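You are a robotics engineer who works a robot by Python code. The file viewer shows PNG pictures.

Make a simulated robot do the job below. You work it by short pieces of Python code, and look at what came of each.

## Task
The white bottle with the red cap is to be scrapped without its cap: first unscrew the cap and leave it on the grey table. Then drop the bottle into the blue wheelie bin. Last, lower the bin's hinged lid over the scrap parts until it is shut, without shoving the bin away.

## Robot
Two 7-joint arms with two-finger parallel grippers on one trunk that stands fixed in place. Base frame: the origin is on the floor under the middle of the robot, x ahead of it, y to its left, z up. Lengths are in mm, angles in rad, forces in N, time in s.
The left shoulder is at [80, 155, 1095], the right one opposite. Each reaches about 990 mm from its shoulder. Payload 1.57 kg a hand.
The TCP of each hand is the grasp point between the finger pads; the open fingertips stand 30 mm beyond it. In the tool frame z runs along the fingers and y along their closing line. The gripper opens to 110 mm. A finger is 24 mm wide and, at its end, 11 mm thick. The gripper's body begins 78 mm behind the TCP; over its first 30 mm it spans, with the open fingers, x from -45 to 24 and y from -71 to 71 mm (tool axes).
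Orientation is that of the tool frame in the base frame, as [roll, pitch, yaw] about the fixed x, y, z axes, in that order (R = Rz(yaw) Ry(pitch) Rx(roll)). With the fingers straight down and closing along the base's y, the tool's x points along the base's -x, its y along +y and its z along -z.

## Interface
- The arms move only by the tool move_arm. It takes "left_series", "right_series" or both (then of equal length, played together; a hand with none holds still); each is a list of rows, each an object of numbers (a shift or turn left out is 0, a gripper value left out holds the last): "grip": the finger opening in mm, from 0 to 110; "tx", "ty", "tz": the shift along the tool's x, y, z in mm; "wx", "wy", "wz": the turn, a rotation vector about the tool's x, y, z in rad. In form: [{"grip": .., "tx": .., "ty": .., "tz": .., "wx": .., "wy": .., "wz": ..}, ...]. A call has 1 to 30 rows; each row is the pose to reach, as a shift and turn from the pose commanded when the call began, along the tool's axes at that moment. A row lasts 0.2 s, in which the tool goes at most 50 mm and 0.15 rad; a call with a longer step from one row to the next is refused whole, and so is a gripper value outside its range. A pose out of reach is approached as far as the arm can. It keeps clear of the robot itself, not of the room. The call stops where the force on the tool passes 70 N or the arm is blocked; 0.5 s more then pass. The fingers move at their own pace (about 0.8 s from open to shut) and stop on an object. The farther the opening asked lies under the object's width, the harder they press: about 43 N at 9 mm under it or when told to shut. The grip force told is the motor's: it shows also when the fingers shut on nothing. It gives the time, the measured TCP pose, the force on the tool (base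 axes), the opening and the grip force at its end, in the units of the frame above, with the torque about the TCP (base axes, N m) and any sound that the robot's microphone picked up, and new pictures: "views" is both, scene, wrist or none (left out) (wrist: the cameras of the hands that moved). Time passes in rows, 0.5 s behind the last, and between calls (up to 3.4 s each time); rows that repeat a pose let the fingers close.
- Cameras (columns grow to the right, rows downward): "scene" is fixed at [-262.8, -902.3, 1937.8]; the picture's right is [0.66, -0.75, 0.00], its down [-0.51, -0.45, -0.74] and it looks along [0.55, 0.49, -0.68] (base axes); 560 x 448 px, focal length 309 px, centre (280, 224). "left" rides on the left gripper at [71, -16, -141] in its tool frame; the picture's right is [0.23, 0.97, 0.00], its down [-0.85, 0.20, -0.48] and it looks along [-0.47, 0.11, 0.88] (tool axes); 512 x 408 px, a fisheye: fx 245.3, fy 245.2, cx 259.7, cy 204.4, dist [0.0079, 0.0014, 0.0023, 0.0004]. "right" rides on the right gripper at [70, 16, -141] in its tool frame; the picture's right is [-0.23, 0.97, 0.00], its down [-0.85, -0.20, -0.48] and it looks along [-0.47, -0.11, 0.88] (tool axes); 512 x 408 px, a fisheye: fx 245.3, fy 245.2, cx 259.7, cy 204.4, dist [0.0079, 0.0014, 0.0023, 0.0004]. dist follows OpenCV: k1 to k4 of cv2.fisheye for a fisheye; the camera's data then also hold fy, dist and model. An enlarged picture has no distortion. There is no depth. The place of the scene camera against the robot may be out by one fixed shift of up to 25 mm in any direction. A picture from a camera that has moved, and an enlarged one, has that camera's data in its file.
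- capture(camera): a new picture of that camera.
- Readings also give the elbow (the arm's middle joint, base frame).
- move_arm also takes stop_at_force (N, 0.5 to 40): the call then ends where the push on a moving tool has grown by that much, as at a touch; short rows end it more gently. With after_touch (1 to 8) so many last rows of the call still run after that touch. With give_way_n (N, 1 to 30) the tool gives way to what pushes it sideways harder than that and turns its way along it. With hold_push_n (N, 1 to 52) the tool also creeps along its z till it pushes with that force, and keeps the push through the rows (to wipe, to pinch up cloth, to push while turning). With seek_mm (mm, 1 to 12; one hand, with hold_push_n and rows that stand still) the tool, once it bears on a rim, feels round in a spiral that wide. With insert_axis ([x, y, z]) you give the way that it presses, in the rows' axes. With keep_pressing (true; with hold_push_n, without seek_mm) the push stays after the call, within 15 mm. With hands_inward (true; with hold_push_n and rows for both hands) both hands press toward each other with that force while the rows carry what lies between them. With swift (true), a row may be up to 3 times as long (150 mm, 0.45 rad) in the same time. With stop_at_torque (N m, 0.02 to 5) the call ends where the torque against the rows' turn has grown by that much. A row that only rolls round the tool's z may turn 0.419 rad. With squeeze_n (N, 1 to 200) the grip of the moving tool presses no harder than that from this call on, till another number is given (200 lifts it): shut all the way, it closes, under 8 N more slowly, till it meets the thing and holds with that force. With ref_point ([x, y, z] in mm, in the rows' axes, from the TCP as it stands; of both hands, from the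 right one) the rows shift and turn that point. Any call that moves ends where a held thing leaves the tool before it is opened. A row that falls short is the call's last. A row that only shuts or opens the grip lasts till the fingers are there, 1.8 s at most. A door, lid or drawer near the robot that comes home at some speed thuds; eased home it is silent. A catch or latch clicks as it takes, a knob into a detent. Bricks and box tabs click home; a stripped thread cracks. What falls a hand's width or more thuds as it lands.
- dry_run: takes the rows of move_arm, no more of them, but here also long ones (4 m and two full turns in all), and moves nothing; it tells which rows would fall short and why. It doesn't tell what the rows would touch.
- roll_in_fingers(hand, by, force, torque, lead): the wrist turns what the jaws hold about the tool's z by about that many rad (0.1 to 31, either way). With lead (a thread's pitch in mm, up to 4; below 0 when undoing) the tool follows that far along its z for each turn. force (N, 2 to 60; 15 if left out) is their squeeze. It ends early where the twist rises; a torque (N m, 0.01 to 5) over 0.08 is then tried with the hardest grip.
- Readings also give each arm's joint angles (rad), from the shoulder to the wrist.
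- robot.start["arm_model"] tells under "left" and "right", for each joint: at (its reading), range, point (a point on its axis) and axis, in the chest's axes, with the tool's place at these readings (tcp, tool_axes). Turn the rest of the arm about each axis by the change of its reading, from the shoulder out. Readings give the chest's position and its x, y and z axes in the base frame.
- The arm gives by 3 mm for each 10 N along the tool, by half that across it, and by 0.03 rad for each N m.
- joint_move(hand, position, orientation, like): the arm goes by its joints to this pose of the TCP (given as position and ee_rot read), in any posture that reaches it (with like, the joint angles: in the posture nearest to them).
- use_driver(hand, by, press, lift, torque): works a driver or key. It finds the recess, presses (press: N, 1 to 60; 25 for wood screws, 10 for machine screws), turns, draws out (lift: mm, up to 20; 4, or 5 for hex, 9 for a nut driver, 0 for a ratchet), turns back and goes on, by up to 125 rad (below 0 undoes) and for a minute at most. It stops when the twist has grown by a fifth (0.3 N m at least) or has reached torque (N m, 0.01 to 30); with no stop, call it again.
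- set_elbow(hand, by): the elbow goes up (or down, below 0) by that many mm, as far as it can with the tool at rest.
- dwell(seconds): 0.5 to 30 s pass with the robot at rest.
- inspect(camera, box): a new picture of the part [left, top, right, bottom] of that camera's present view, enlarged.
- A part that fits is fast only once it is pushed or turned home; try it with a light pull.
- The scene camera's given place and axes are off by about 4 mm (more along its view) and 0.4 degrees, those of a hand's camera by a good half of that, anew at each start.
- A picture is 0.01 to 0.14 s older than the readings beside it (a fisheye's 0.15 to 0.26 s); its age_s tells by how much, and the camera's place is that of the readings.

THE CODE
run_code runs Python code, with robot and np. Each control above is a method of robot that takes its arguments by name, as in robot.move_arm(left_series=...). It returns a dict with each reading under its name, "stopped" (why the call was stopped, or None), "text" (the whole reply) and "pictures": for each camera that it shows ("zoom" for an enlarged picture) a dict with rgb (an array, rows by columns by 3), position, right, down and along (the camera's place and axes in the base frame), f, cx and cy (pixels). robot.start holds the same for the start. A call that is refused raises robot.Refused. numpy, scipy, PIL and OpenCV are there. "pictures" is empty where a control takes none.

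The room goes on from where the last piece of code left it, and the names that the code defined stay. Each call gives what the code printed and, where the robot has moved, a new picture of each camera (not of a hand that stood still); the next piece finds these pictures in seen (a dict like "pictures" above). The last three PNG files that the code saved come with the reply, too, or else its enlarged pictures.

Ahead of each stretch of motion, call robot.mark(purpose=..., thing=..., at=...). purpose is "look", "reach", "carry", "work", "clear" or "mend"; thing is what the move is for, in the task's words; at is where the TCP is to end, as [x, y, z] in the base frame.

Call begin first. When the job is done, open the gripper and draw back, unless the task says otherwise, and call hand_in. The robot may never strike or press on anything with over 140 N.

Request:
begin()

```text
The code runs in /workdir/runs/start0.
clock: 0.0
left_position: [495.3, 155.8, 1340.0]
left_ee_rot: [-3.141, -0.003, 3.14]
left_contact_force: [-0.2, -0.8, 0.3]
left_moment: [-0.03, 0.01, -0.02]
left_gripper_width: 110.0
left_grip_force: 0.1
left_joint angles: [-0.19, 0.112, -0.003, 1.285, -0.161, 1.772, 0.157]
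left_elbow: [160.4, 201.7, 1479.1]
right_position: [495.1, -154.6, 1340.4]
right_ee_rot: [-3.14, -0.002, 3.141]
right_contact_force: [-0.3, 1.1, 0.0]
right_moment: [-0.02, 0.01, -0.01]
right_gripper_width: 109.8
right_grip_force: 0.1
right_joint angles: [-0.258, 0.113, -0.082, 1.285, -0.152, 1.77, 0.148]
right_elbow: [159.6, -202.0, 1479.3]
chest position: [82.1, -0.4, 1094.9]
chest axes: [[1.0, 0.0, -0.0026], [0.0, 1.0, 0.0], [0.0026, 0.0, 1.0]]
at 0 s; pictures: scene, right, left
```

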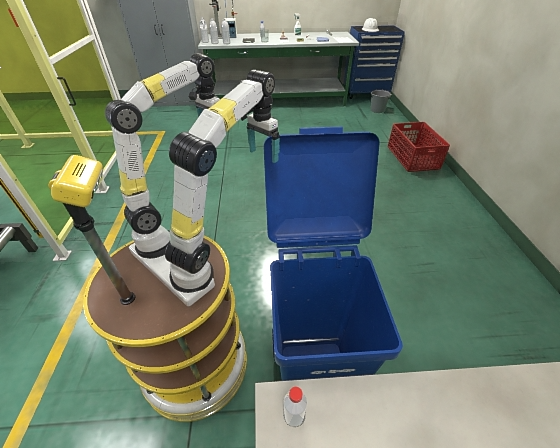

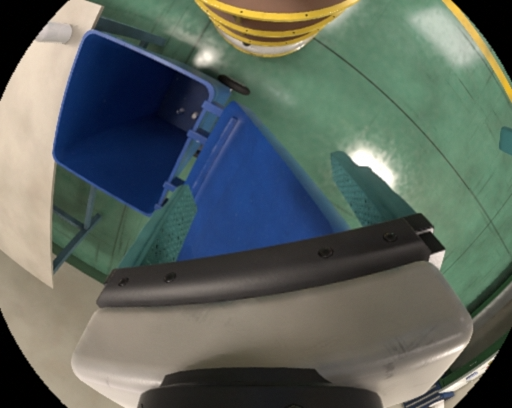

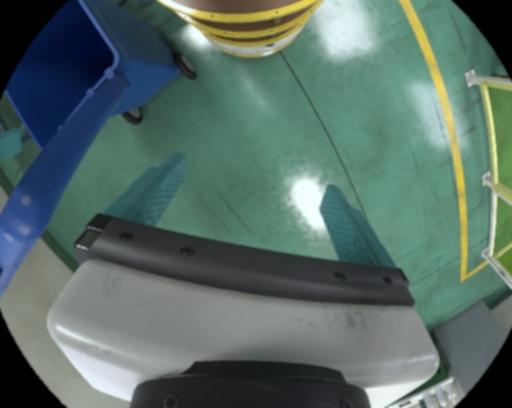

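```python
import json
s=robot.start
for k,v in s.items():
    if k not in('pictures','text'): print(k,v)
for c,p in s['pictures'].items():
    print(c,{k:v for k,v in p.items() if k!='rgb'})
r=robot.inspect(camera='scene',box=[255,370,335,440])
z1=r['pictures']['zoom']
print({k:v for k,v in z1.items() if k!='rgb'}, z1['rgb'].shape)
r=robot.inspect(camera='scene',box=[240,110,420,270])
z2=r['pictures']['zoom']
r=robot.inspect(camera='scene',box=[240,230,420,390])
z3=r['pictures']['zoom']
```

```text
stopped None
clock 0.0
left_position [495.3, 155.8, 1340.0]
left_ee_rot [-3.141, -0.003, 3.14]
left_contact_force [-0.2, -0.8, 0.3]
left_moment [-0.03, 0.01, -0.02]
left_gripper_width 110.0
left_grip_force 0.1
left_joint angles [-0.19, 0.112, -0.003, 1.285, -0.161, 1.772, 0.157]
left_elbow [160.4, 201.7, 1479.1]
right_position [495.1, -154.6, 1340.4]
right_ee_rot [-3.14, -0.002, 3.141]
right_contact_force [-0.3, 1.1, 0.0]
right_moment [-0.02, 0.01, -0.01]
right_gripper_width 109.8
right_grip_force 0.1
right_joint angles [-0.258, 0.113, -0.082, 1.285, -0.152, 1.77, 0.148]
right_elbow [159.6, -202.0, 1479.3]
chest position [82.1, -0.4, 1094.9]
chest axes [[1.0, 0.0, -0.0026], [0.0, 1.0, 0.0], [0.0026, 0.0, 1.0]]
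arm_model {'left': {'at': [-0.19076, 0.1124, -0.00349, 1.28439, -0.1604, 1.77081, 0.15725], 'range': [[-2.25147, 2.25147], [-1.46608, 2.05949], [-2.56563, 2.56563], [0.03491, 2.56563], [-2.86234, 2.86234], [-2.00713, 2.00713], [-3.00197, 3.00197]], 'point': [[-2.5, 131.1, -147.8], [-2.8, 155.0, 0.3], [9.8, 171.2, 116.2], [77.0, 201.1, 383.5], [178.0, 191.3, 443.3], [406.7, 155.0, 491.2], [407.0, 155.0, 421.2]], 'axis': [[-0.0026, 0.1593, 0.9872], [0.19, 0.9693, -0.1559], [-0.1076, -0.1373, -0.9847], [0.1866, 0.97, -0.1557], [-0.9671, 0.1535, -0.2027], [0.1566, 0.9877, 0.0007], [-0.0041, 0.0, 1.0]], 'slides': [False, False, False, False, False, False, False], 'tcp': [407.7, 155.0, 248.2], 'tool_axes': [[-1.0, 0.0, -0.0041], [0.0, 1.0, 0.0], [0.0041, 0.0, -1.0]]}, 'right': {'at': [-0.25848, 0.11275, -0.08203, 1.28439, -0.15167, 1.76941, 0.14853], 'range': [[-2.25147, 2.25147], [-1.46608, 2.05949], [-2.56563, 2.56563], [0.03491, 2.56563], [-2.86234, 2.86234], [-2.00713, 2.00713], [-3.00197, 3.00197]], 'point': [[-2.5, -131.1, -147.8], [-2.8, -155.0, 0.3], [9.7, -170.3, 116.3], [76.5, -198.6, 383.9], [177.6, -189.3, 443.6], [406.7, -155.0, 491.2], [407.0, -155.0, 421.2]], 'axis': [[0.0026, 0.1593, -0.9872], [-0.2561, 0.9544, 0.1533], [0.1062, -0.1299, 0.9858], [-0.1764, 0.9732, 0.1472], [0.9687, 0.1452, 0.2014], [-0.1481, 0.989, -0.0007], [0.0041, -0.0001, -1.0]], 'slides': [False, False, False, False, False, False, False], 'tcp': [407.7, -155.0, 248.2], 'tool_axes': [[-1.0, -0.0001, -0.0041], [-0.0001, 1.0, -0.0001], [0.0041, -0.0001, -1.0]]}}
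scene {'position': array([-262.8, -902.3, 1937.8]), 'right': array([ 0.6623, -0.7492,  0.    ]), 'down': array([-0.5076, -0.4487, -0.7355]), 'along': array([ 0.5511,  0.4871, -0.6775]), 'f': 309.3, 'cx': 280.0, 'cy': 224.0, 'age_s': 0.128}
right {'position': array([ 425.2, -138.3, 1481.4]), 'right': array([2.283e-01, 9.737e-01, 6.000e-04]), 'down': array([ 0.8554, -0.2008,  0.4774]), 'along': array([ 0.465 , -0.1084, -0.8787]), 'f': 245.3, 'cx': 259.7, 'cy': 204.4, 'fy': 245.2, 'dist': array([0.0079, 0.0014, 0.0023, 0.0004]), 'model': 'fisheye', 'age_s': 0.161}
left {'position': array([ 425.5,  137.9, 1482.1]), 'right': array([-0.227 ,  0.9739, -0.0013]), 'down': array([0.8562, 0.2002, 0.4763]), 'along': array([ 0.4641,  0.1069, -0.8793]), 'f': 245.3, 'cx': 259.7, 'cy': 204.4, 'fy': 245.2, 'dist': array([0.0079, 0.0014, 0.0023, 0.0004]), 'model': 'fisheye', 'age_s': 0.188}
{'position': array([-262.8, -902.3, 1937.8]), 'right': array([ 0.6623, -0.7492,  0.    ]), 'down': array([-0.5076, -0.4487, -0.7355]), 'along': array([ 0.5511,  0.4871, -0.6775]), 'f': 1979.3, 'cx': 184.0, 'cy': -934.4, 'age_s': 0.128} (448, 560, 3)
at 0 s; pictures: 002_zoom.png, 003_zoom.png, 004_zoom.png
```

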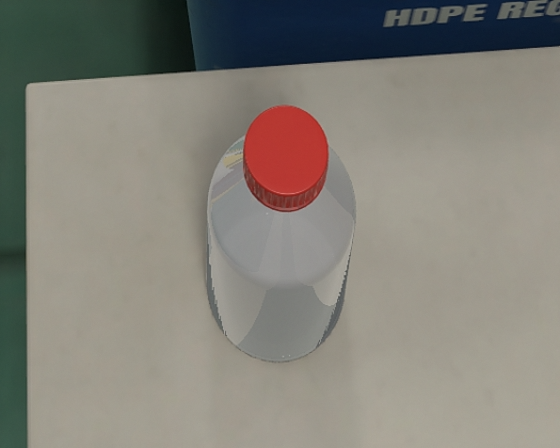

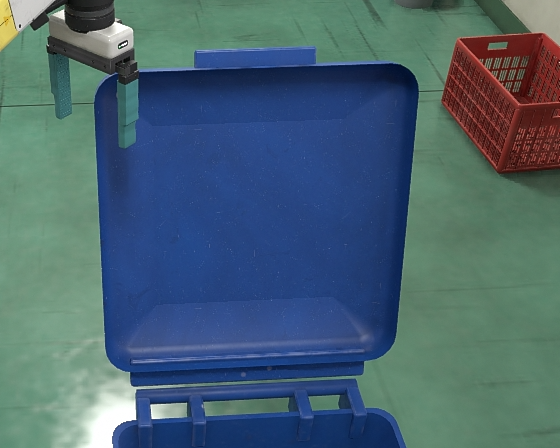

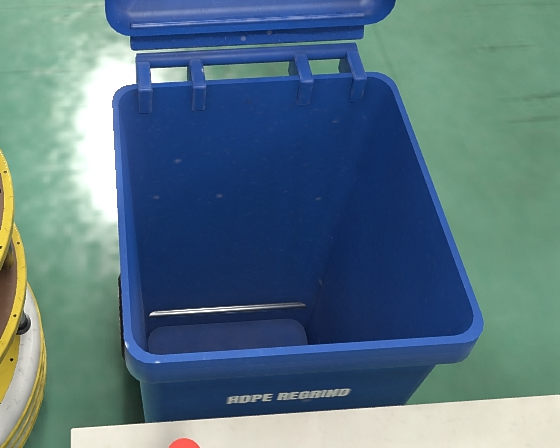

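```python
from PIL import Image
import cv2
from scipy.spatial.transform import Rotation as Rot
P0=s['pictures']
def ray(p,u,v):
    x=(u-p['cx'])/p['f']; y=(v-p['cy'])/p.get('fy',p['f'])
    if p.get('model')=='fisheye':
        td=np.hypot(x,y); k=p['dist']; t=td
        for _ in range(20): t=td/(1+k[0]*t**2+k[1]*t**4+k[2]*t**6+k[3]*t**8)
        d=np.array([np.sin(t)*x/td,np.sin(t)*y/td,np.cos(t)])
    else: d=np.array([x,y,1.]); d/=np.linalg.norm(d)
    D=d[0]*np.array(p['right'])+d[1]*np.array(p['down'])+d[2]*np.array(p['along'])
    return np.array(p['position'],float),D/np.linalg.norm(D)
def proj(p,X):
    d=np.array(X,float)-p['position']; c=np.array([d@p['right'],d@p['down'],d@p['along']])
    if p.get('model')=='fisheye':
        r=np.hypot(c[0],c[1]); t=np.arctan2(r,c[2]); k=p['dist']; td=t*(1+k[0]*t**2+k[1]*t**4+k[2]*t**6+k[3]*t**8)
        return np.array([p['cx']+p['f']*td*c[0]/r,p['cy']+p['fy']*td*c[1]/r])
    return np.array([p['cx']+p['f']*c[0]/c[2],p['cy']+p.get('fy',p['f'])*c[1]/c[2]])
def tri(*rays):
    A=np.zeros((3,3));b=np.zeros(3)
    for o,d in rays:
        M=np.eye(3)-np.outer(d,d);A+=M;b+=M@o
    X=np.linalg.solve(A,b)
    return X.round(1),[round(float(np.linalg.norm(np.cross(X-o,d))),1) for o,d in rays]
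def atz(p,u,v,z):
    o,d=ray(p,u,v); return (o+d*(z-o[2])/d[2]).round(1)
def big(p,name,box=None,k=2):
    im=Image.fromarray(p['rgb'])
    if box: im=im.crop(box)
    im.resize((im.width*k,im.height*k),Image.BICUBIC).save(name)
zr1=robot.inspect(camera='right',box=[20,0,140,96])['pictures']['zoom']
zr2=robot.inspect(camera='right',box=[30,20,280,220])['pictures']['zoom']
zl1=robot.inspect(camera='left',box=[0,0,250,200])['pictures']['zoom']
for z in (zr1,zr2,zl1): print({k:v for k,v in z.items() if k!='rgb'}, z['rgb'].shape)
```

```text
{'position': array([ 425.2, -138.3, 1481.4]), 'right': array([2.283e-01, 9.737e-01, 6.000e-04]), 'down': array([ 0.8554, -0.2008,  0.4774]), 'along': array([ 0.465 , -0.1084, -0.8787]), 'f': 314.6, 'cx': 674.4, 'cy': 674.4, 'age_s': 0.161} (512, 512, 3)
{'position': array([ 425.2, -138.3, 1481.4]), 'right': array([2.283e-01, 9.737e-01, 6.000e-04]), 'down': array([ 0.8554, -0.2008,  0.4774]), 'along': array([ 0.465 , -0.1084, -0.8787]), 'f': 227.9, 'cx': 488.4, 'cy': 488.4, 'age_s': 0.161} (512, 512, 3)
{'position': array([ 425.5,  137.9, 1482.1]), 'right': array([-0.227 ,  0.9739, -0.0013]), 'down': array([0.8562, 0.2002, 0.4763]), 'along': array([ 0.4641,  0.1069, -0.8793]), 'f': 240.7, 'cx': 516.1, 'cy': 516.1, 'age_s': 0.188} (512, 512, 3)
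at 0 s; pictures: 005_zoom.png, 006_zoom.png, 007_zoom.png
```

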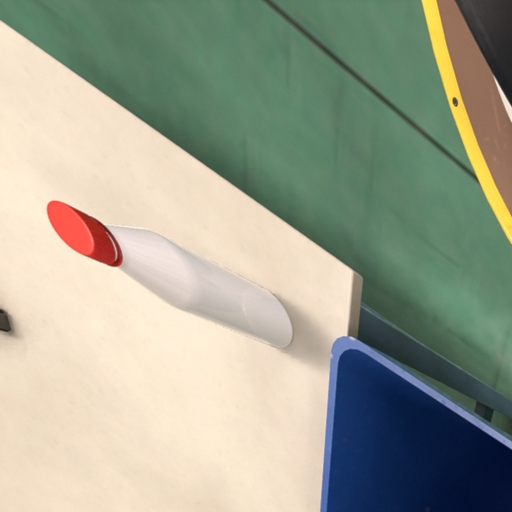

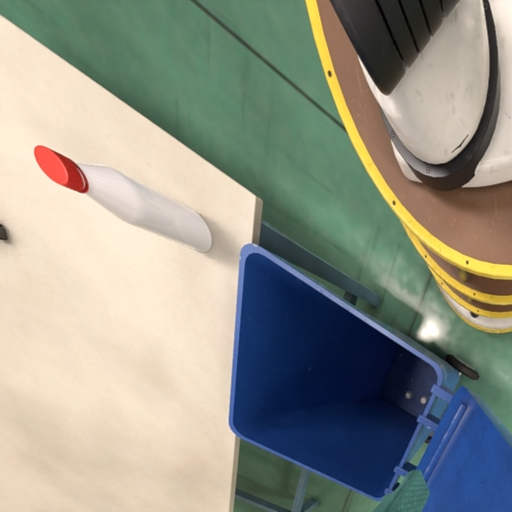

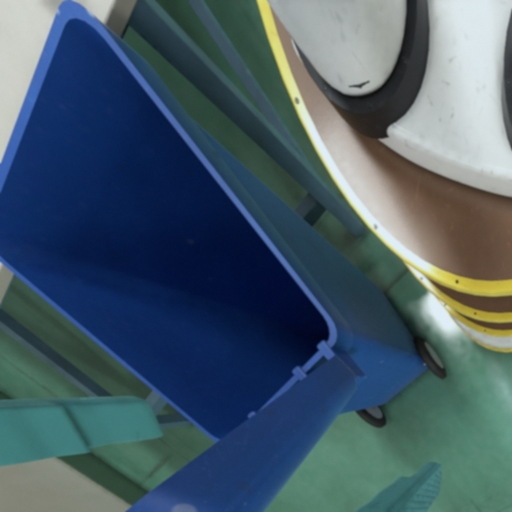

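```python
print('cap',tri(ray(z1,286,150),ray(zr1,70.5,227.5)))
print('table corner',tri(ray(z1,28,85),ray(zr1,355,273)))
print('bin FL inner',tri(ray(z3,141,349),ray(zr2,248,255),ray(zl1,70,20)))
print('bin FR inner',tri(ray(z3,470,329),ray(zr2,236,429)))
print('bin BL inner',tri(ray(z3,124,97),ray(zr2,436,374),ray(zl1,328,327)))
print('bin BR inner',tri(ray(z3,387,83),ray(zr2,379,496)))
print('hinge brk L',tri(ray(z3,145,97),ray(zr2,436,390),ray(zl1,325,348)))
Ps=P0['scene']
for n in ('left','right'):
    X=np.array(s[n+'_position'])
    for d in (-1,1): print(n,proj(z2,X+[0,d*60,-30]),proj(Ps,X+[0,d*60,-30]))
big(P0['right'],'a.png');big(P0['left'],'b.png');big(Ps,'c.png')
```

```text
cap (array([  18.6, -716.9,  948.5]), [0.2, 0.2])
table corner (array([   4.3, -549.4,  752.6]), [0.9, 0.9])
bin FL inner (array([ 118.9, -576.5,  843.4]), [8.3, 4.1, 9.7])
bin FR inner (array([ 419.8, -875.8,  830.6]), [2.1, 2.1])
bin BL inner (array([ 411.2, -274.3,  838.7]), [3.1, 5.2, 4.2])
bin BR inner (array([ 718.9, -579.9,  832.6]), [5.1, 5.1])
hinge brk L (array([ 447.9, -291.9,  823.6]), [7.0, 5.8, 7.6])
left [-20.05806038  77.56123735] [222.83376666 137.69645579]
left [-69.41936768  54.13869228] [205.20391406 129.33087474]
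right [130.24403608 148.73232757] [276.51556623 163.11587635]
right [ 67.72316145 119.07245653] [254.18565108 152.52257599]
at 0 s; pictures: a.png, b.png, c.png
```

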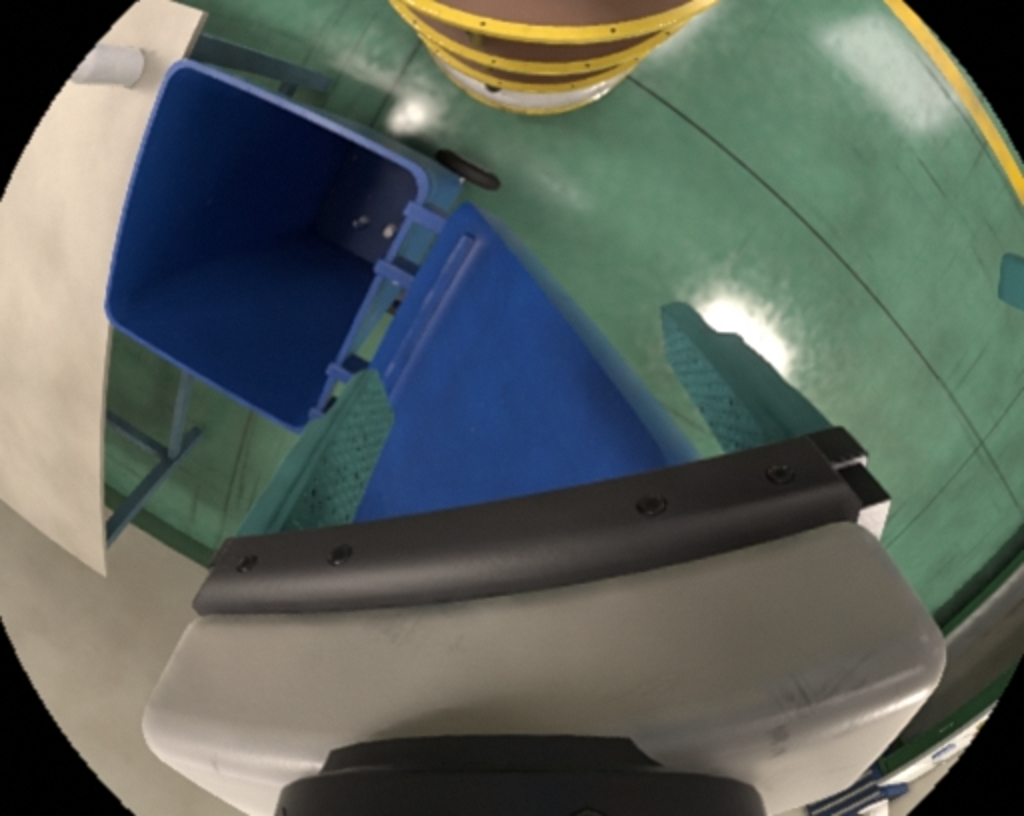

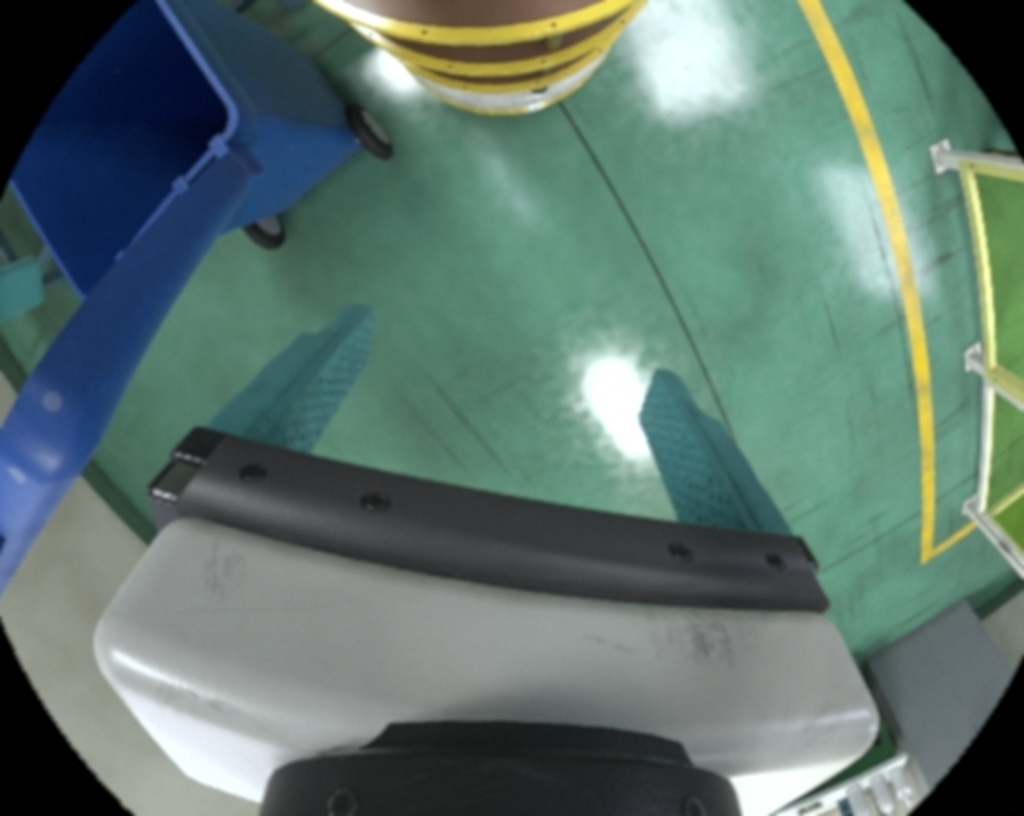

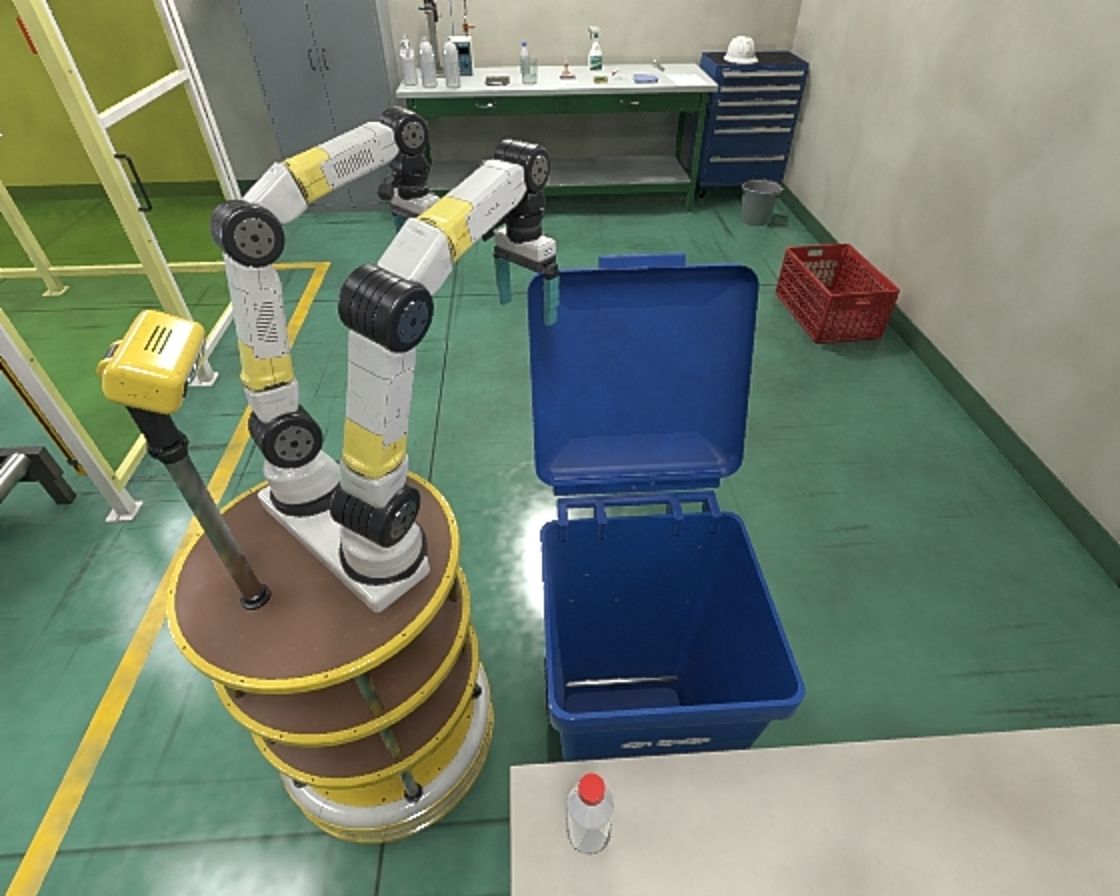

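```python
z4=robot.inspect(camera='scene',box=[275,100,365,172])['pictures']['zoom']
z5=robot.inspect(camera='scene',box=[265,215,375,303])['pictures']['zoom']
zl2=robot.inspect(camera='left',box=[0,150,90,320])['pictures']['zoom']
for z in (z4,z5,zl2): print({k:v for k,v in z.items() if k in('f','cx','cy')}, z['rgb'].shape)
```

```text
{'f': 1924.4, 'cx': 31.1, 'cy': 771.6} (448, 560, 3)
{'f': 1574.5, 'cx': 76.4, 'cy': 45.8} (448, 560, 3)
{'f': 203.6, 'cx': 436.3, 'cy': 75.4} (512, 512, 3)
at 0 s; pictures: 008_zoom.png, 009_zoom.png, 010_zoom.png
```

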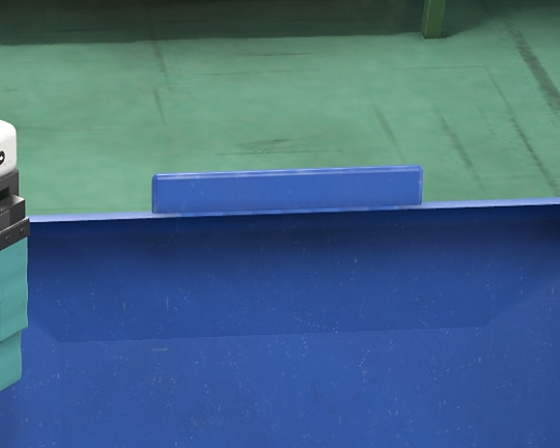

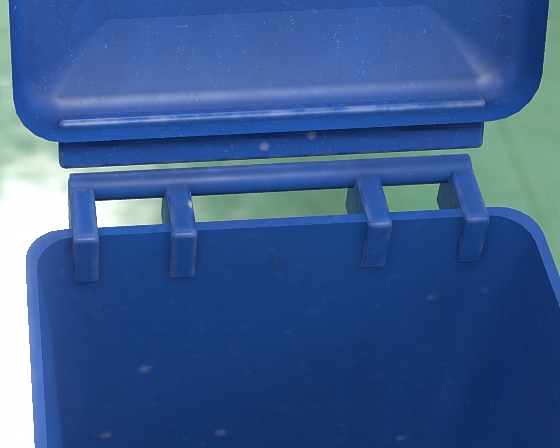

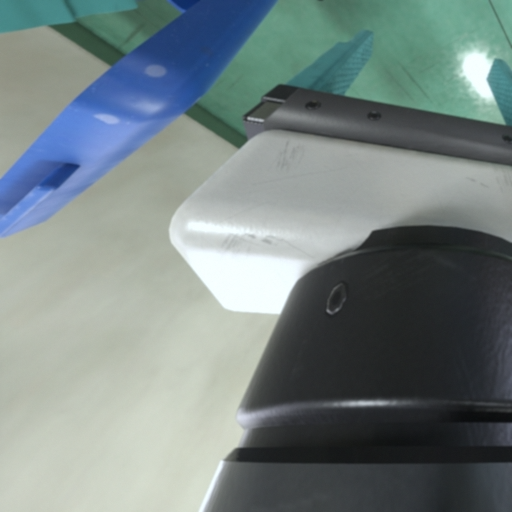

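```python
zl3=robot.inspect(camera='left',box=[50,50,150,150])['pictures']['zoom']
zr3=robot.inspect(camera='right',box=[140,85,270,220])['pictures']['zoom']
zr4=robot.inspect(camera='right',box=[180,85,250,155])['pictures']['zoom']
for z in (zl3,zr3,zr4): print({k:v for k,v in z.items() if k in('f','cx','cy')}, z['rgb'].shape)
```

```text
{'f': 564.3, 'cx': 786.8, 'cy': 613.7} (512, 512, 3)
{'f': 790.1, 'cx': 466.8, 'cy': 457.1} (512, 512, 3)
{'f': 1483.6, 'cx': 557.4, 'cy': 814.5} (512, 512, 3)
at 0 s; pictures: 011_zoom.png, 012_zoom.png, 013_zoom.png
```

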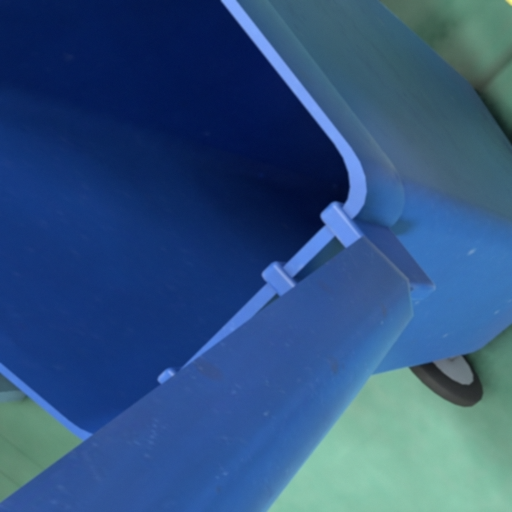

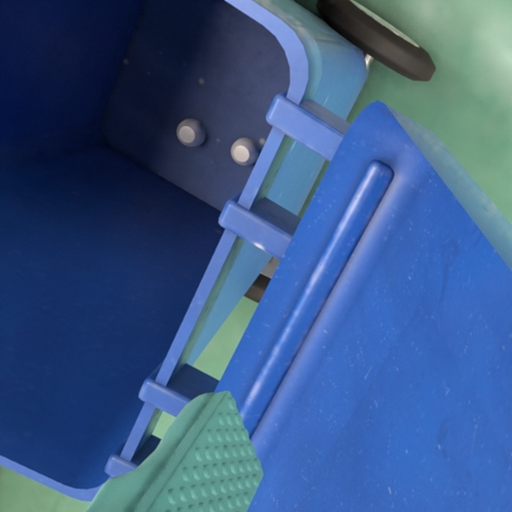

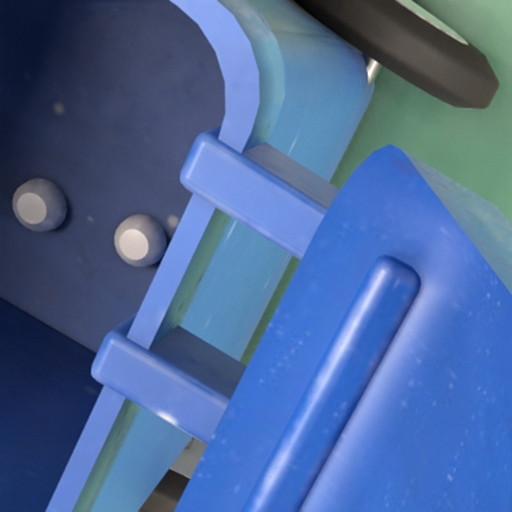

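```python
zl4=robot.inspect(camera='left',box=[0,250,30,300])['pictures']['zoom']
print('tab near top',tri(ray(z4,153,175),ray(zl2,66,164)))
print('tab near bot',tri(ray(z4,153,212),ray(zl2,75,166)))
print('brk1 inner top',tri(ray(z5,85,235),ray(zr4,193,158),ray(zl3,329,208)))
print('brk2 inner top',tri(ray(z5,183,231),ray(zr4,103,353),ray(zl3,270,268)))
print('brk3 inner top',tri(ray(z5,379,223),ray(zr3,145,387),ray(zl3,164,373)))
print('brk4 inner top',tri(ray(z5,477,219),ray(zr3,110,463)))
print('rod end',tri(ray(z5,60,123),ray(zr4,400,265)))
# bottle
zb=robot.inspect(camera='scene',box=[265,382,325,430])['pictures']['zoom']
zr5=robot.inspect(camera='right',box=[20,12,80,60])['pictures']['zoom']
```

```text
tab near top (array([ 677.7, -172.6, 1360.5]), [12.0, 12.0])
tab near bot (array([ 681.1, -175.6, 1346.4]), [0.5, 0.5])
brk1 inner top (array([ 442.2, -290.5,  846.6]), [1.3, 1.7, 1.8])
brk2 inner top (array([ 505. , -353.3,  845.7]), [1.1, 2.0, 2.1])
brk3 inner top (array([ 631.1, -479.9,  843.7]), [1.3, 3.9, 3.0])
brk4 inner top (array([ 697.7, -543.6,  837.9]), [1.8, 1.8])
rod end (array([ 493.4, -213.9,  899. ]), [0.2, 0.2])
at 0 s; pictures: 014_zoom.png, 015_zoom.png, 016_zoom.png
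```

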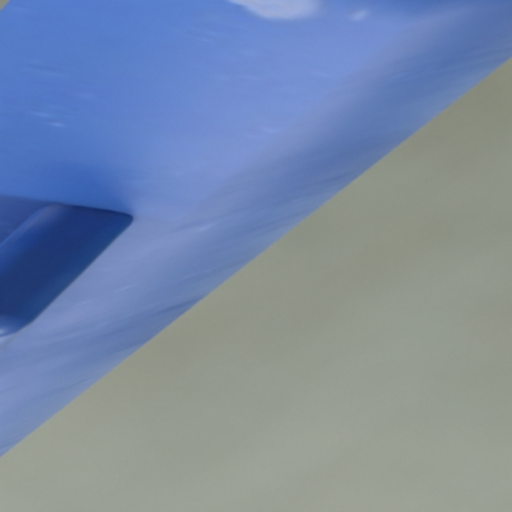

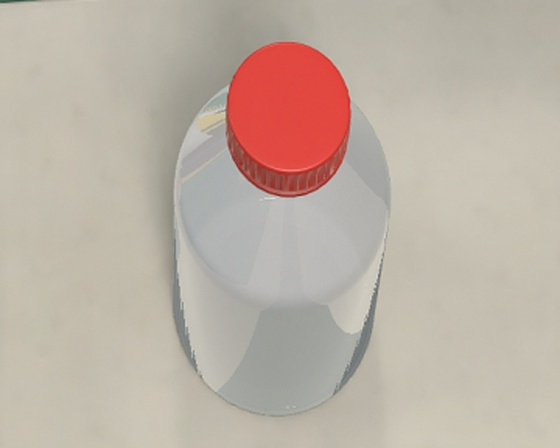

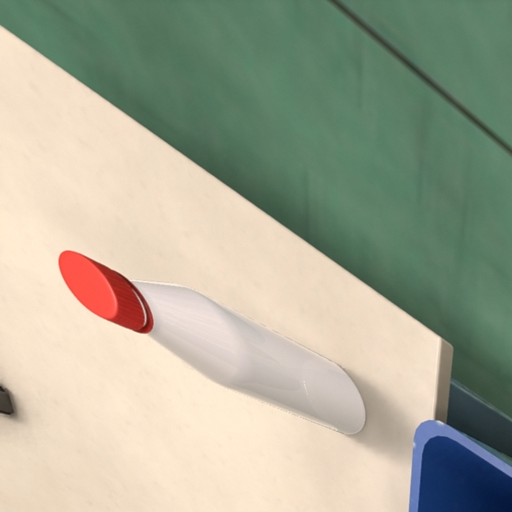

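```python
print('dark',atz(zr5,8,405,752),atz(zr1,8,325,752))
def overlay(p,polys,name,k=2):
    im=cv2.resize(np.ascontiguousarray(p['rgb']),None,fx=k,fy=k,interpolation=cv2.INTER_CUBIC)
    for pl in polys:
        q=np.array([proj(p,X) for X in pl])*k
        q=np.clip(q,-5000,5000)
        cv2.polylines(im,[(q*16).astype(np.int32)],False,(0,255,0),1,cv2.LINE_AA,4)
    Image.fromarray(im).save(name)
def circ(c,r,z): 
    a=np.linspace(0,2*np.pi,60); return np.c_[c[0]+r*np.cos(a),c[1]+r*np.sin(a),np.full(60,z)]
c=(18.6,-716.9)
pl=[circ(c,19.5,948),circ(c,19.5,929),circ(c,19.5,923),circ(c,35.5,876),circ(c,35.5,752)]
overlay(zb,pl,'a.png');overlay(zr5,pl,'b.png')
zr6=robot.inspect(camera='right',box=[0,0,100,140])['pictures']['zoom']
big(zr6,'c.png')
```

```text
dark [  -77.2 -1147.3   752. ] [  -75.8 -1145.8   752. ]
at 0 s; pictures: a.png, b.png, c.png
```

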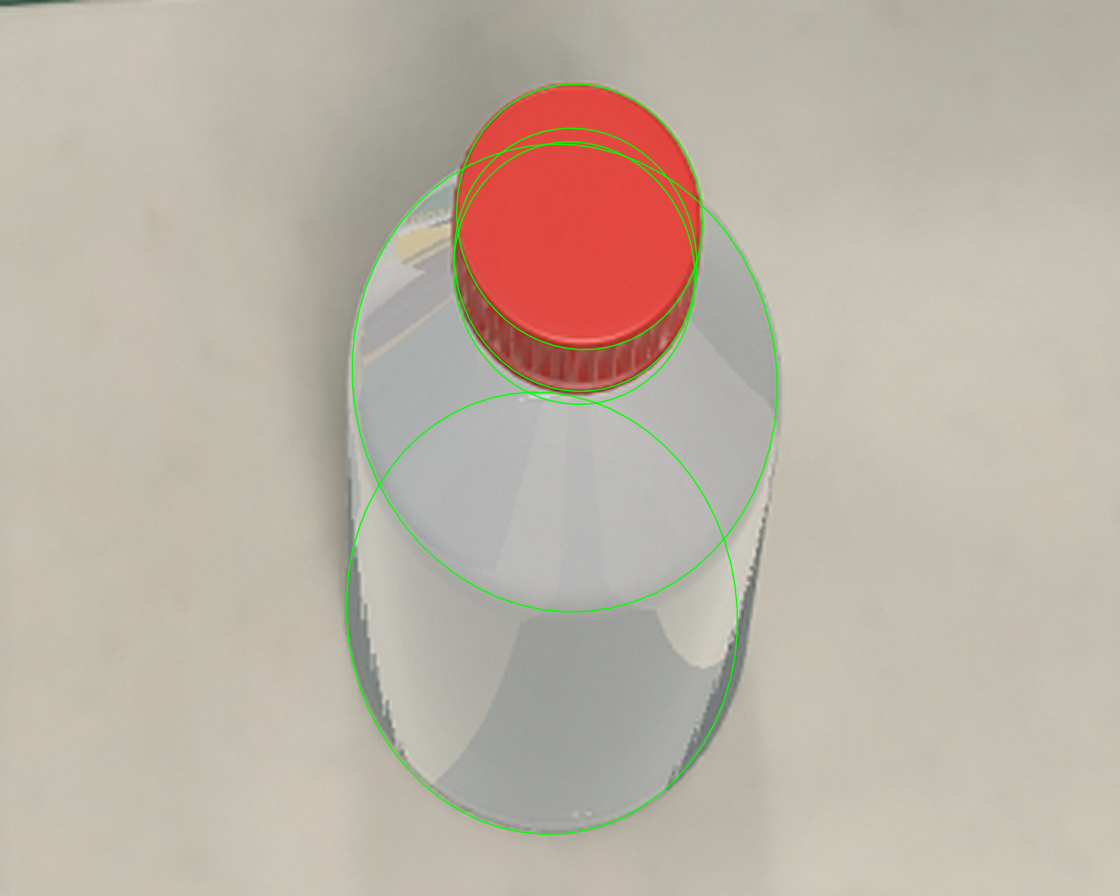

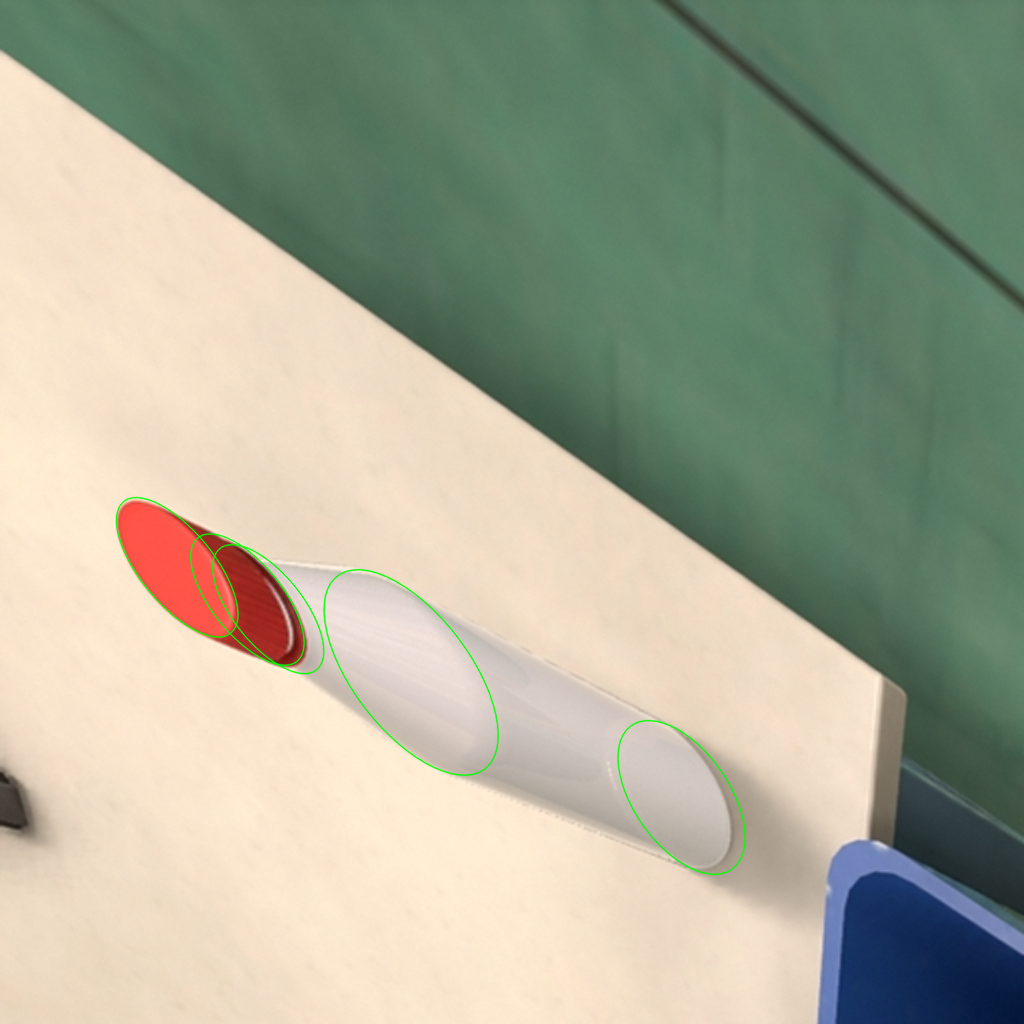

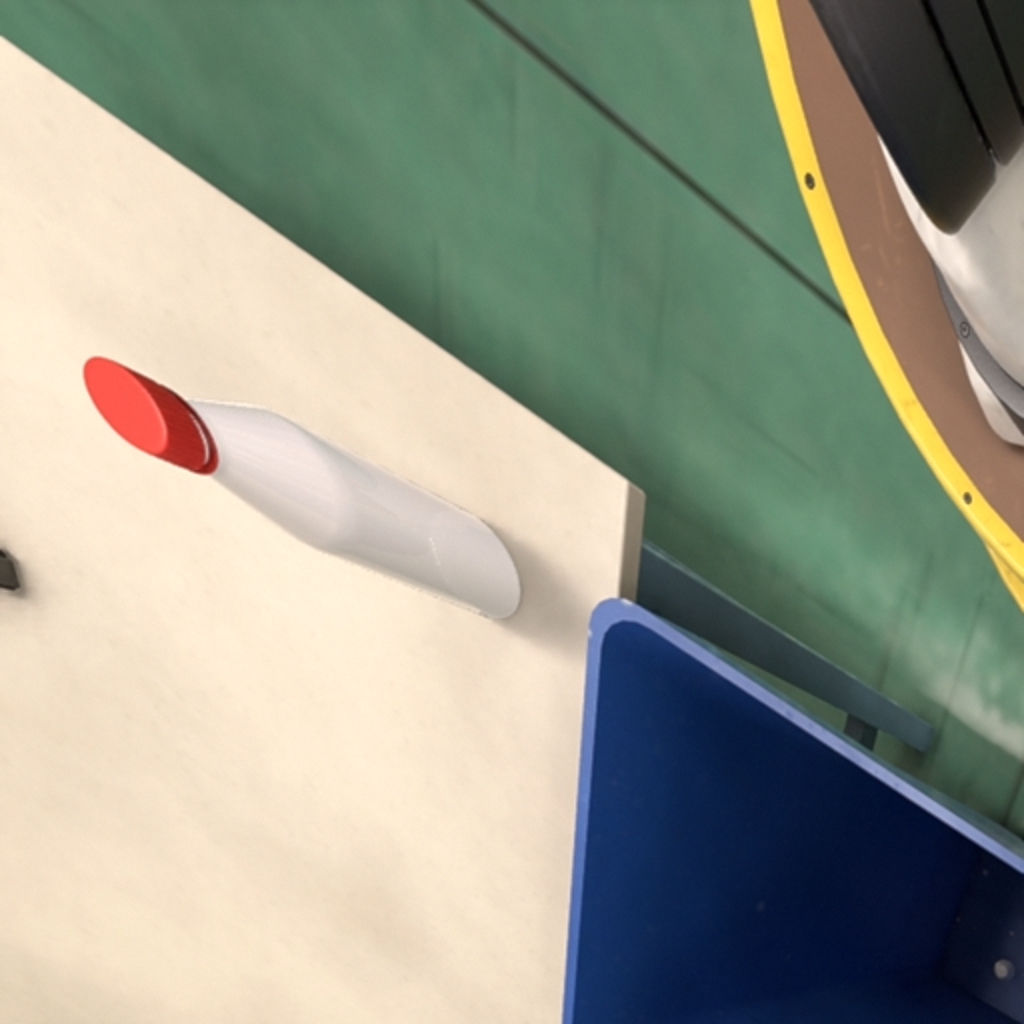

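```python
from scipy.optimize import least_squares
obs=[(Ps,83,298),(Ps,230,272),(Ps,150,346),(zr2,307,0),(zr2,340,130),(zr2,505,278),(zl1,258,0),(zl1,310,160),(zl1,505,296)]
f=lambda x:[np.hypot(*atz(p,u,v,x[1])[:2])-x[0] for p,u,v in obs]
o=least_squares(f,[290.,930.],diff_step=1e-2);print('platform',o.x,o.fun.round(1))
AM=s['arm_model'];CP=np.array(s['chest position']);CA=np.array(s['chest axes']).T
def fk(h,q):
    m=AM[h];R=np.eye(3);t=np.zeros(3);pts=[]
    for i in range(7):
        p=np.array(m['point'][i]);a=np.array(m['axis'][i]);a=a/np.linalg.norm(a)
        pts.append(CP+CA@(R@p+t))
        Ri=Rot.from_rotvec(a*(q[i]-m['at'][i])).as_matrix()
        t=t+R@(p-Ri@p);R=R@Ri
    return CP+CA@(R@np.array(m['tcp'])+t),CA@R@np.array(m['tool_axes']).T,np.array(pts)
def ik(h,X,R,q0,w=0.5):
    rg=np.array(AM[h]['range']);q0=np.clip(q0,rg[:,0]+1e-3,rg[:,1]-1e-3)
    def f(q):
        x,r,_=fk(h,q);return np.r_[x-X,300*Rot.from_matrix(r@R.T).as_rotvec(),w*(q-q0)]
    o=least_squares(f,q0,bounds=(rg[:,0],rg[:,1]),max_nfev=60)
    return o.x,float(np.linalg.norm(o.fun[:6]))
def RZ(z,x):
    z=np.array(z,float);z/=np.linalg.norm(z);x=np.array(x,float);x=x-z*(x@z);x/=np.linalg.norm(x);return np.c_[x,np.cross(z,x),z]
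def rpy(e): return Rot.from_euler('xyz',e).as_matrix()
def Rdown(az): # camera side (tool x) points along azimuth az (deg)
    a=np.radians(az);return RZ([0,0,-1],[np.cos(a),np.sin(a),0])
for h in('left','right'): print(fk(h,s[h+'_joint angles'])[0])
def follow(h,q,X1,R1,n=10):
    X0,R0,_=fk(h,q);rv=Rot.from_matrix(R1@R0.T).as_rotvec()
    for t in np.linspace(0,1,n+1)[1:]:
        q,e=ik(h,X0+(np.array(X1)-X0)*t,Rot.from_rotvec(rv*t).as_matrix()@R0,q)
    return q,e
qL0=np.array(s['left_joint angles']);qR0=np.array(s['right_joint angles'])
for az in (90,135,180):
    q,e=follow('right',qR0,[18.6,-717,963],Rdown(az));print(az,q.round(2),round(e,1),fk('right',q)[2][[3,5]].round())
for B in ([300,-480,1000],[330,-430,1000],[280,-520,1000],[350,-350,1000]):
  for az in(-90,-75,-105):
    for up in (1,-1):
        a=np.radians(az);R=RZ([np.cos(a),np.sin(a),0],[0,0,up])
        q,e=follow('left',qL0,B,R);print(B,az,up,q.round(2),round(e,1),fk('left',q)[2][[3,5]].round().tolist())
```

```text
platform [295.98061696 892.56225368] [ -3.1  -4.9  -3.3 -12.1   1.3   0.7   0.   18.3   3.1]
[ 490.01457987  154.93819897 1341.97644519]
[ 490.306769   -155.6357516  1341.71097832]
90 [ 1.13  0.61 -0.83  1.58  0.57  1.02 -0.53] 0.0 [[ 159. -436. 1360.]
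 [  19. -717. 1206.]]
135 [ 1.12  0.61 -0.83  1.58  0.57  1.02 -1.32] 0.0 [[ 160. -436. 1360.]
 [  19. -717. 1206.]]
180 [-0.75 -0.76 -2.    1.58 -0.79  1.13 -1.11] 0.0 [[-103. -414. 1331.]
 [  19. -717. 1206.]]
[300, -480, 1000] -90 1 [-0.73  1.04  0.36  2.02  2.53  1.14 -0.19] 0.0 [[336.0, -63.0, 1301.0], [300.0, -237.0, 1000.0]]
[300, -480, 1000] -90 -1 [-1.12  0.99 -0.1   2.02  2.61  1.34 -3.  ] 0.0 [[235.0, -125.0, 1325.0], [300.0, -237.0, 1000.0]]
[300, -480, 1000] -75 1 [-0.34  1.45  1.02  2.09  2.86  1.12 -1.09] 1.1 [[439.0, 1.0, 1146.0], [238.0, -245.0, 999.0]]
[300, -480, 1000] -75 -1 [-0.96  1.    0.25  2.09 -0.18 -1.31 -0.24] 0.0 [[273.0, -106.0, 1319.0], [237.0, -245.0, 1000.0]]
[300, -480, 1000] -105 1 [-0.59  1.09  0.43  1.88  2.06  0.99  0.04] 0.0 [[373.0, -34.0, 1278.0], [363.0, -245.0, 1000.0]]
[300, -480, 1000] -105 -1 [-0.83  1.03  0.12  1.88  2.15  1.2  -2.96] 0.0 [[316.0, -80.0, 1305.0], [363.0, -245.0, 1000.0]]
[330, -430, 1000] -90 1 [-0.61  1.    0.35  2.11  2.41  1.17 -0.18] 0.0 [[359.0, -24.0, 1308.0], [330.0, -187.0, 1000.0]]
[330, -430, 1000] -90 -1 [-1.03  0.96 -0.14  2.11  2.5   1.42 -3.  ] 0.0 [[260.0, -103.0, 1332.0], [330.0, -187.0, 1000.0]]
[330, -430, 1000] -75 1 [-0.76  0.99  0.32  2.19  2.83  1.34 -0.3 ] 0.0 [[322.0, -62.0, 1319.0], [267.0, -195.0, 1000.0]]
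[330, -430, 1000] -75 -1 [-0.97  0.95  0.1   2.19 -0.27 -1.39 -0.12] 0.0 [[270.0, -94.0, 1335.0], [267.0, -195.0, 1000.0]]
[330, -430, 1000] -105 1 [-0.49  1.04  0.4   1.95  1.96  1.03  0.07] 0.0 [[388.0, 3.0, 1288.0], [393.0, -195.0, 1000.0]]
[330, -430, 1000] -105 -1 [-0.69  1.    0.14  1.95  2.03  1.22 -2.98] 0.0 [[345.0, -41.0, 1311.0], [393.0, -195.0, 1000.0]]
[280, -520, 1000] -90 1 [-0.82  1.07  0.36  1.93  2.6   1.1  -0.19] 0.0 [[316.0, -90.0, 1294.0], [280.0, -277.0, 1000.0]]
[280, -520, 1000] -90 -1 [-1.25  1.03 -0.16  1.93  2.7   1.3  -2.94] 0.0 [[199.0, -150.0, 1316.0], [280.0, -277.0, 1000.0]]
[280, -520, 1000] -75 1 [-0.34  1.7   1.2   1.98  2.86  1.05 -1.37] 6.6 [[433.0, -15.0, 1056.0], [219.0, -285.0, 993.0]]
[280, -520, 1000] -75 -1 [-1.03  1.04  0.26  1.98 -0.1  -1.26 -0.26] 0.0 [[254.0, -126.0, 1309.0], [217.0, -285.0, 1000.0]]
[280, -520, 1000] -105 1 [-0.66  1.13  0.45  1.8   2.12  0.94  0.03] 0.0 [[360.0, -61.0, 1268.0], [343.0, -285.0, 1000.0]]
[280, -520, 1000] -105 -1 [-0.93  1.06  0.1   1.8   2.23  1.17 -2.93] 0.0 [[292.0, -108.0, 1298.0], [343.0, -285.0, 1000.0]]
[350, -350, 1000] -90 1 [-0.45  0.94  0.31  2.26  2.26  1.23 -0.18] 0.0 [[378.0, 31.0, 1320.0], [350.0, -107.0, 1000.0]]
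[350, -350, 1000] -90 -1 [-0.98  0.93 -0.27  2.26  2.37  1.58 -3.  ] 0.0 [[275.0, -83.0, 1341.0], [350.0, -107.0, 1000.0]]
[350, -350, 1000] -75 1 [-0.59  0.94  0.31  2.37  2.67  1.42 -0.33] 0.0 [[354.0, -8.0, 1326.0], [287.0, -115.0, 1000.0]]
[350, -350, 1000] -75 -1 [-1.16  0.94 -0.3   2.37  2.79  1.63 -3.  ] 0.0 [[223.0, -115.0, 1344.0], [287.0, -115.0, 1000.0]]
[350, -350, 1000] -105 1 [-0.36  0.97  0.33  2.09  1.83  1.12  0.07] 0.0 [[397.0, 54.0, 1306.0], [413.0, -115.0, 1000.0]]
[350, -350, 1000] -105 -1 [-0.59  0.93  0.06  2.09  1.91  1.33 -3.  ] 0.0 [[358.0, -1.0, 1326.0], [413.0, -115.0, 1000.0]]
at 0 s; pictures: none, as the robot has not moved
```

```python
from scipy.spatial.transform import Slerp
ST=dict(s)
def upd(r):
    for k,v in r.items():
        if k not in('pictures',): ST[k]=v
    return r
def pose(h): return np.array(ST[h+'_position'],float),rpy(ST[h+'_ee_rot'])
def torows(h,poses,grips=None,base=None):
    X0,R0=base or pose(h);rows=[]
    for i,(X,R) in enumerate(poses):
        t=R0.T@(np.array(X)-X0);w=Rot.from_matrix(R0.T@R).as_rotvec()
        d=dict(zip(('tx','ty','tz','wx','wy','wz'),[round(float(v),4) for v in np.r_[t,w]]))
        if grips is not None and grips[i] is not None:d['grip']=float(grips[i])
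        rows.append(d)
    return rows
def prof(n,a=0.25):
    t=np.linspace(0,1,1001);v=np.clip(np.minimum(t,1-t)/a,0,1);v=np.sin(v*np.pi/2);c=np.cumsum(v);c/=c[-1]
    return np.interp(np.arange(1,n+1)/n,t,c)
def bez(P,t):
    P=[np.array(p,float) for p in P]
    while len(P)>1:P=[(1-t)*a+t*b for a,b in zip(P,P[1:])]
    return P[0]
def path(h,ctrl,R1=None,v=42,w=0.13,rs=(0,1),nmin=3,base=None):
    X0,R0=base or pose(h);R1=R0 if R1 is None else R1
    ts=np.linspace(0,1,201);pts=np.array([bez([X0]+list(ctrl),t) for t in ts])
    L=np.r_[0,np.cumsum(np.linalg.norm(np.diff(pts,axis=0),axis=1))]+ts*1e-6;L/=L[-1]
    rv=Rot.from_matrix(R1@R0.T).as_rotvec()
    for n in range(nmin,200):
        ss=np.r_[0,prof(n)];X=np.c_[tuple(np.interp(ss,L,pts[:,k]) for k in range(3))]
        a=np.clip((ss-rs[0])/(rs[1]-rs[0]),0,1)
        if np.linalg.norm(np.diff(X,axis=0),axis=1).max()<=v and np.diff(a).max()*np.linalg.norm(rv)<=w:break
    return [(X[i],Rot.from_rotvec(rv*a[i]).as_matrix()@R0) for i in range(1,n+1)]
def mv(h,poses,grips=None,**k):
    r=upd(robot.move_arm(**{h+'_series':torows(h,poses,grips)},**k));show(h,r);return r
def show(h,r):
    print('stopped',r.get('stopped'),'t',r.get('clock'),{k[len(h)+1:]:v for k,v in r.items() if k.startswith(h+'_')},{k:v for k,v in r.items() if not k.startswith(('left_','right_','chest')) and k not in('pictures','text','stopped','clock')})
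def sim(h,poses,q=None):
    q=np.array(ST[h+'_joint angles']) if q is None else q;out=[]
    for X,R in poses:
        q,e=ik(h,X,R,q);out.append((q,e))
    return out
CAP=np.array([18.6,-716.9,948.5])
pp=path('right',[[330,-600,1300],[19,-717,1180],[19,-717,1040]],Rdown(110),v=46)
print(len(pp))
print(robot.dry_run(right_series=torows('right',pp))['text'])
print(sim('right',pp)[-1])
```

```text
23
every row is in reach
(array([ 1.08040868,  0.52665826, -0.90205179,  1.49806584,  0.49428727,
        1.17677683, -0.82281828]), 2.2761570277993113e-05)
at 0 s; pictures: scene
```

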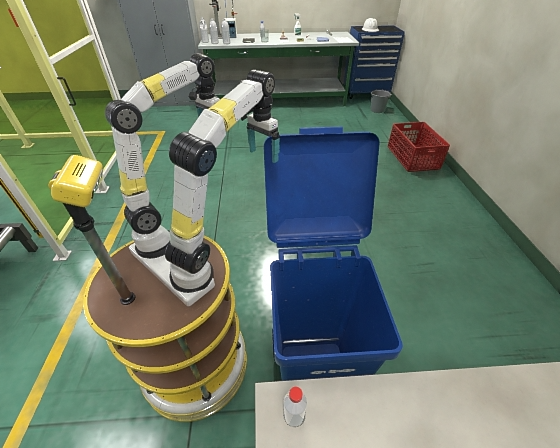

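```python
pp=path('right',[[330,-600,1300],[19,-717,1180],[19,-717,1025]],Rdown(120),v=46)
robot.mark(purpose='reach',thing='red cap of the white bottle',at=[19,-717,1025])
n=len(pp)
r=mv('right',pp,[110 if i<n//2 else 70 for i in range(n)])
```

```text
stopped None t 5.7 {'position': [18.9, -718.7, 1023.5], 'ee_rot': [-3.14, -0.005, 2.095], 'contact_force': [-0.5, -0.1, 0.4], 'moment': [-0.02, -0.01, 0.0], 'gripper_width': 70.1, 'grip_force': 0.1, 'joint angles': [1.079, 0.555, -0.92, 1.515, 0.529, 1.154, -1.031], 'elbow': [157.3, -417.7, 1375.1]} {"right joints allow a turn about the tool's z of": [4.363, -2.269]}
at 6 s; pictures: scene, right
```

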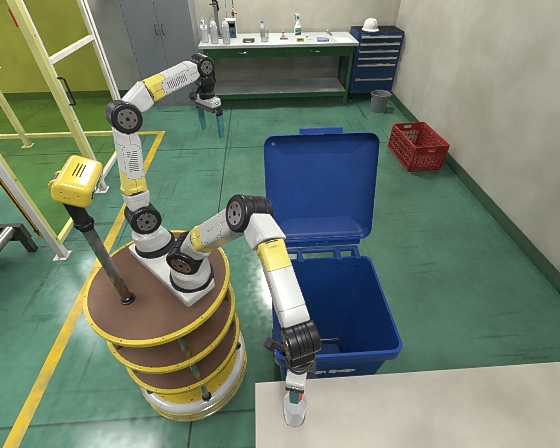

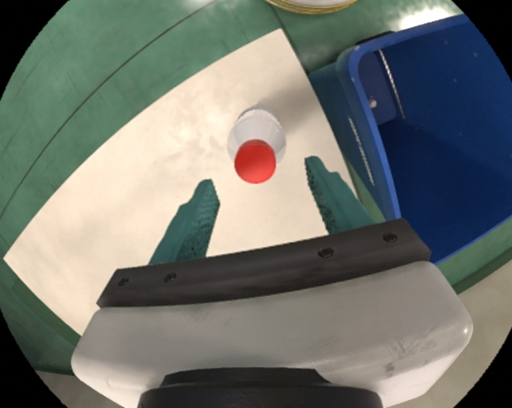

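```python
P1=dict(seen)
y1=robot.inspect(camera='right',box=[190,95,335,215])['pictures']['zoom']
y2=robot.inspect(camera='scene',box=[255,365,335,435])['pictures']['zoom']
y3=robot.inspect(camera='right',box=[320,0,512,270])['pictures']['zoom']
X,R=pose('right')
def tips(X,R,g,ext=30):
    return [[X+R@np.array([a,sg*(g/2+b),ext]) for a,b in((-12,0),(12,0),(12,11),(-12,11),(-12,0))] for sg in(-1,1)]
pl=[circ(c,19.5,948.5),circ(c,35.5,876),circ(c,35.5,753)]+tips(X,R,70)
overlay(y1,pl,'a.png');overlay(y2,pl,'b.png');big(y3,'c.png')
```

```text
at 6 s; pictures: a.png, b.png, c.png
```

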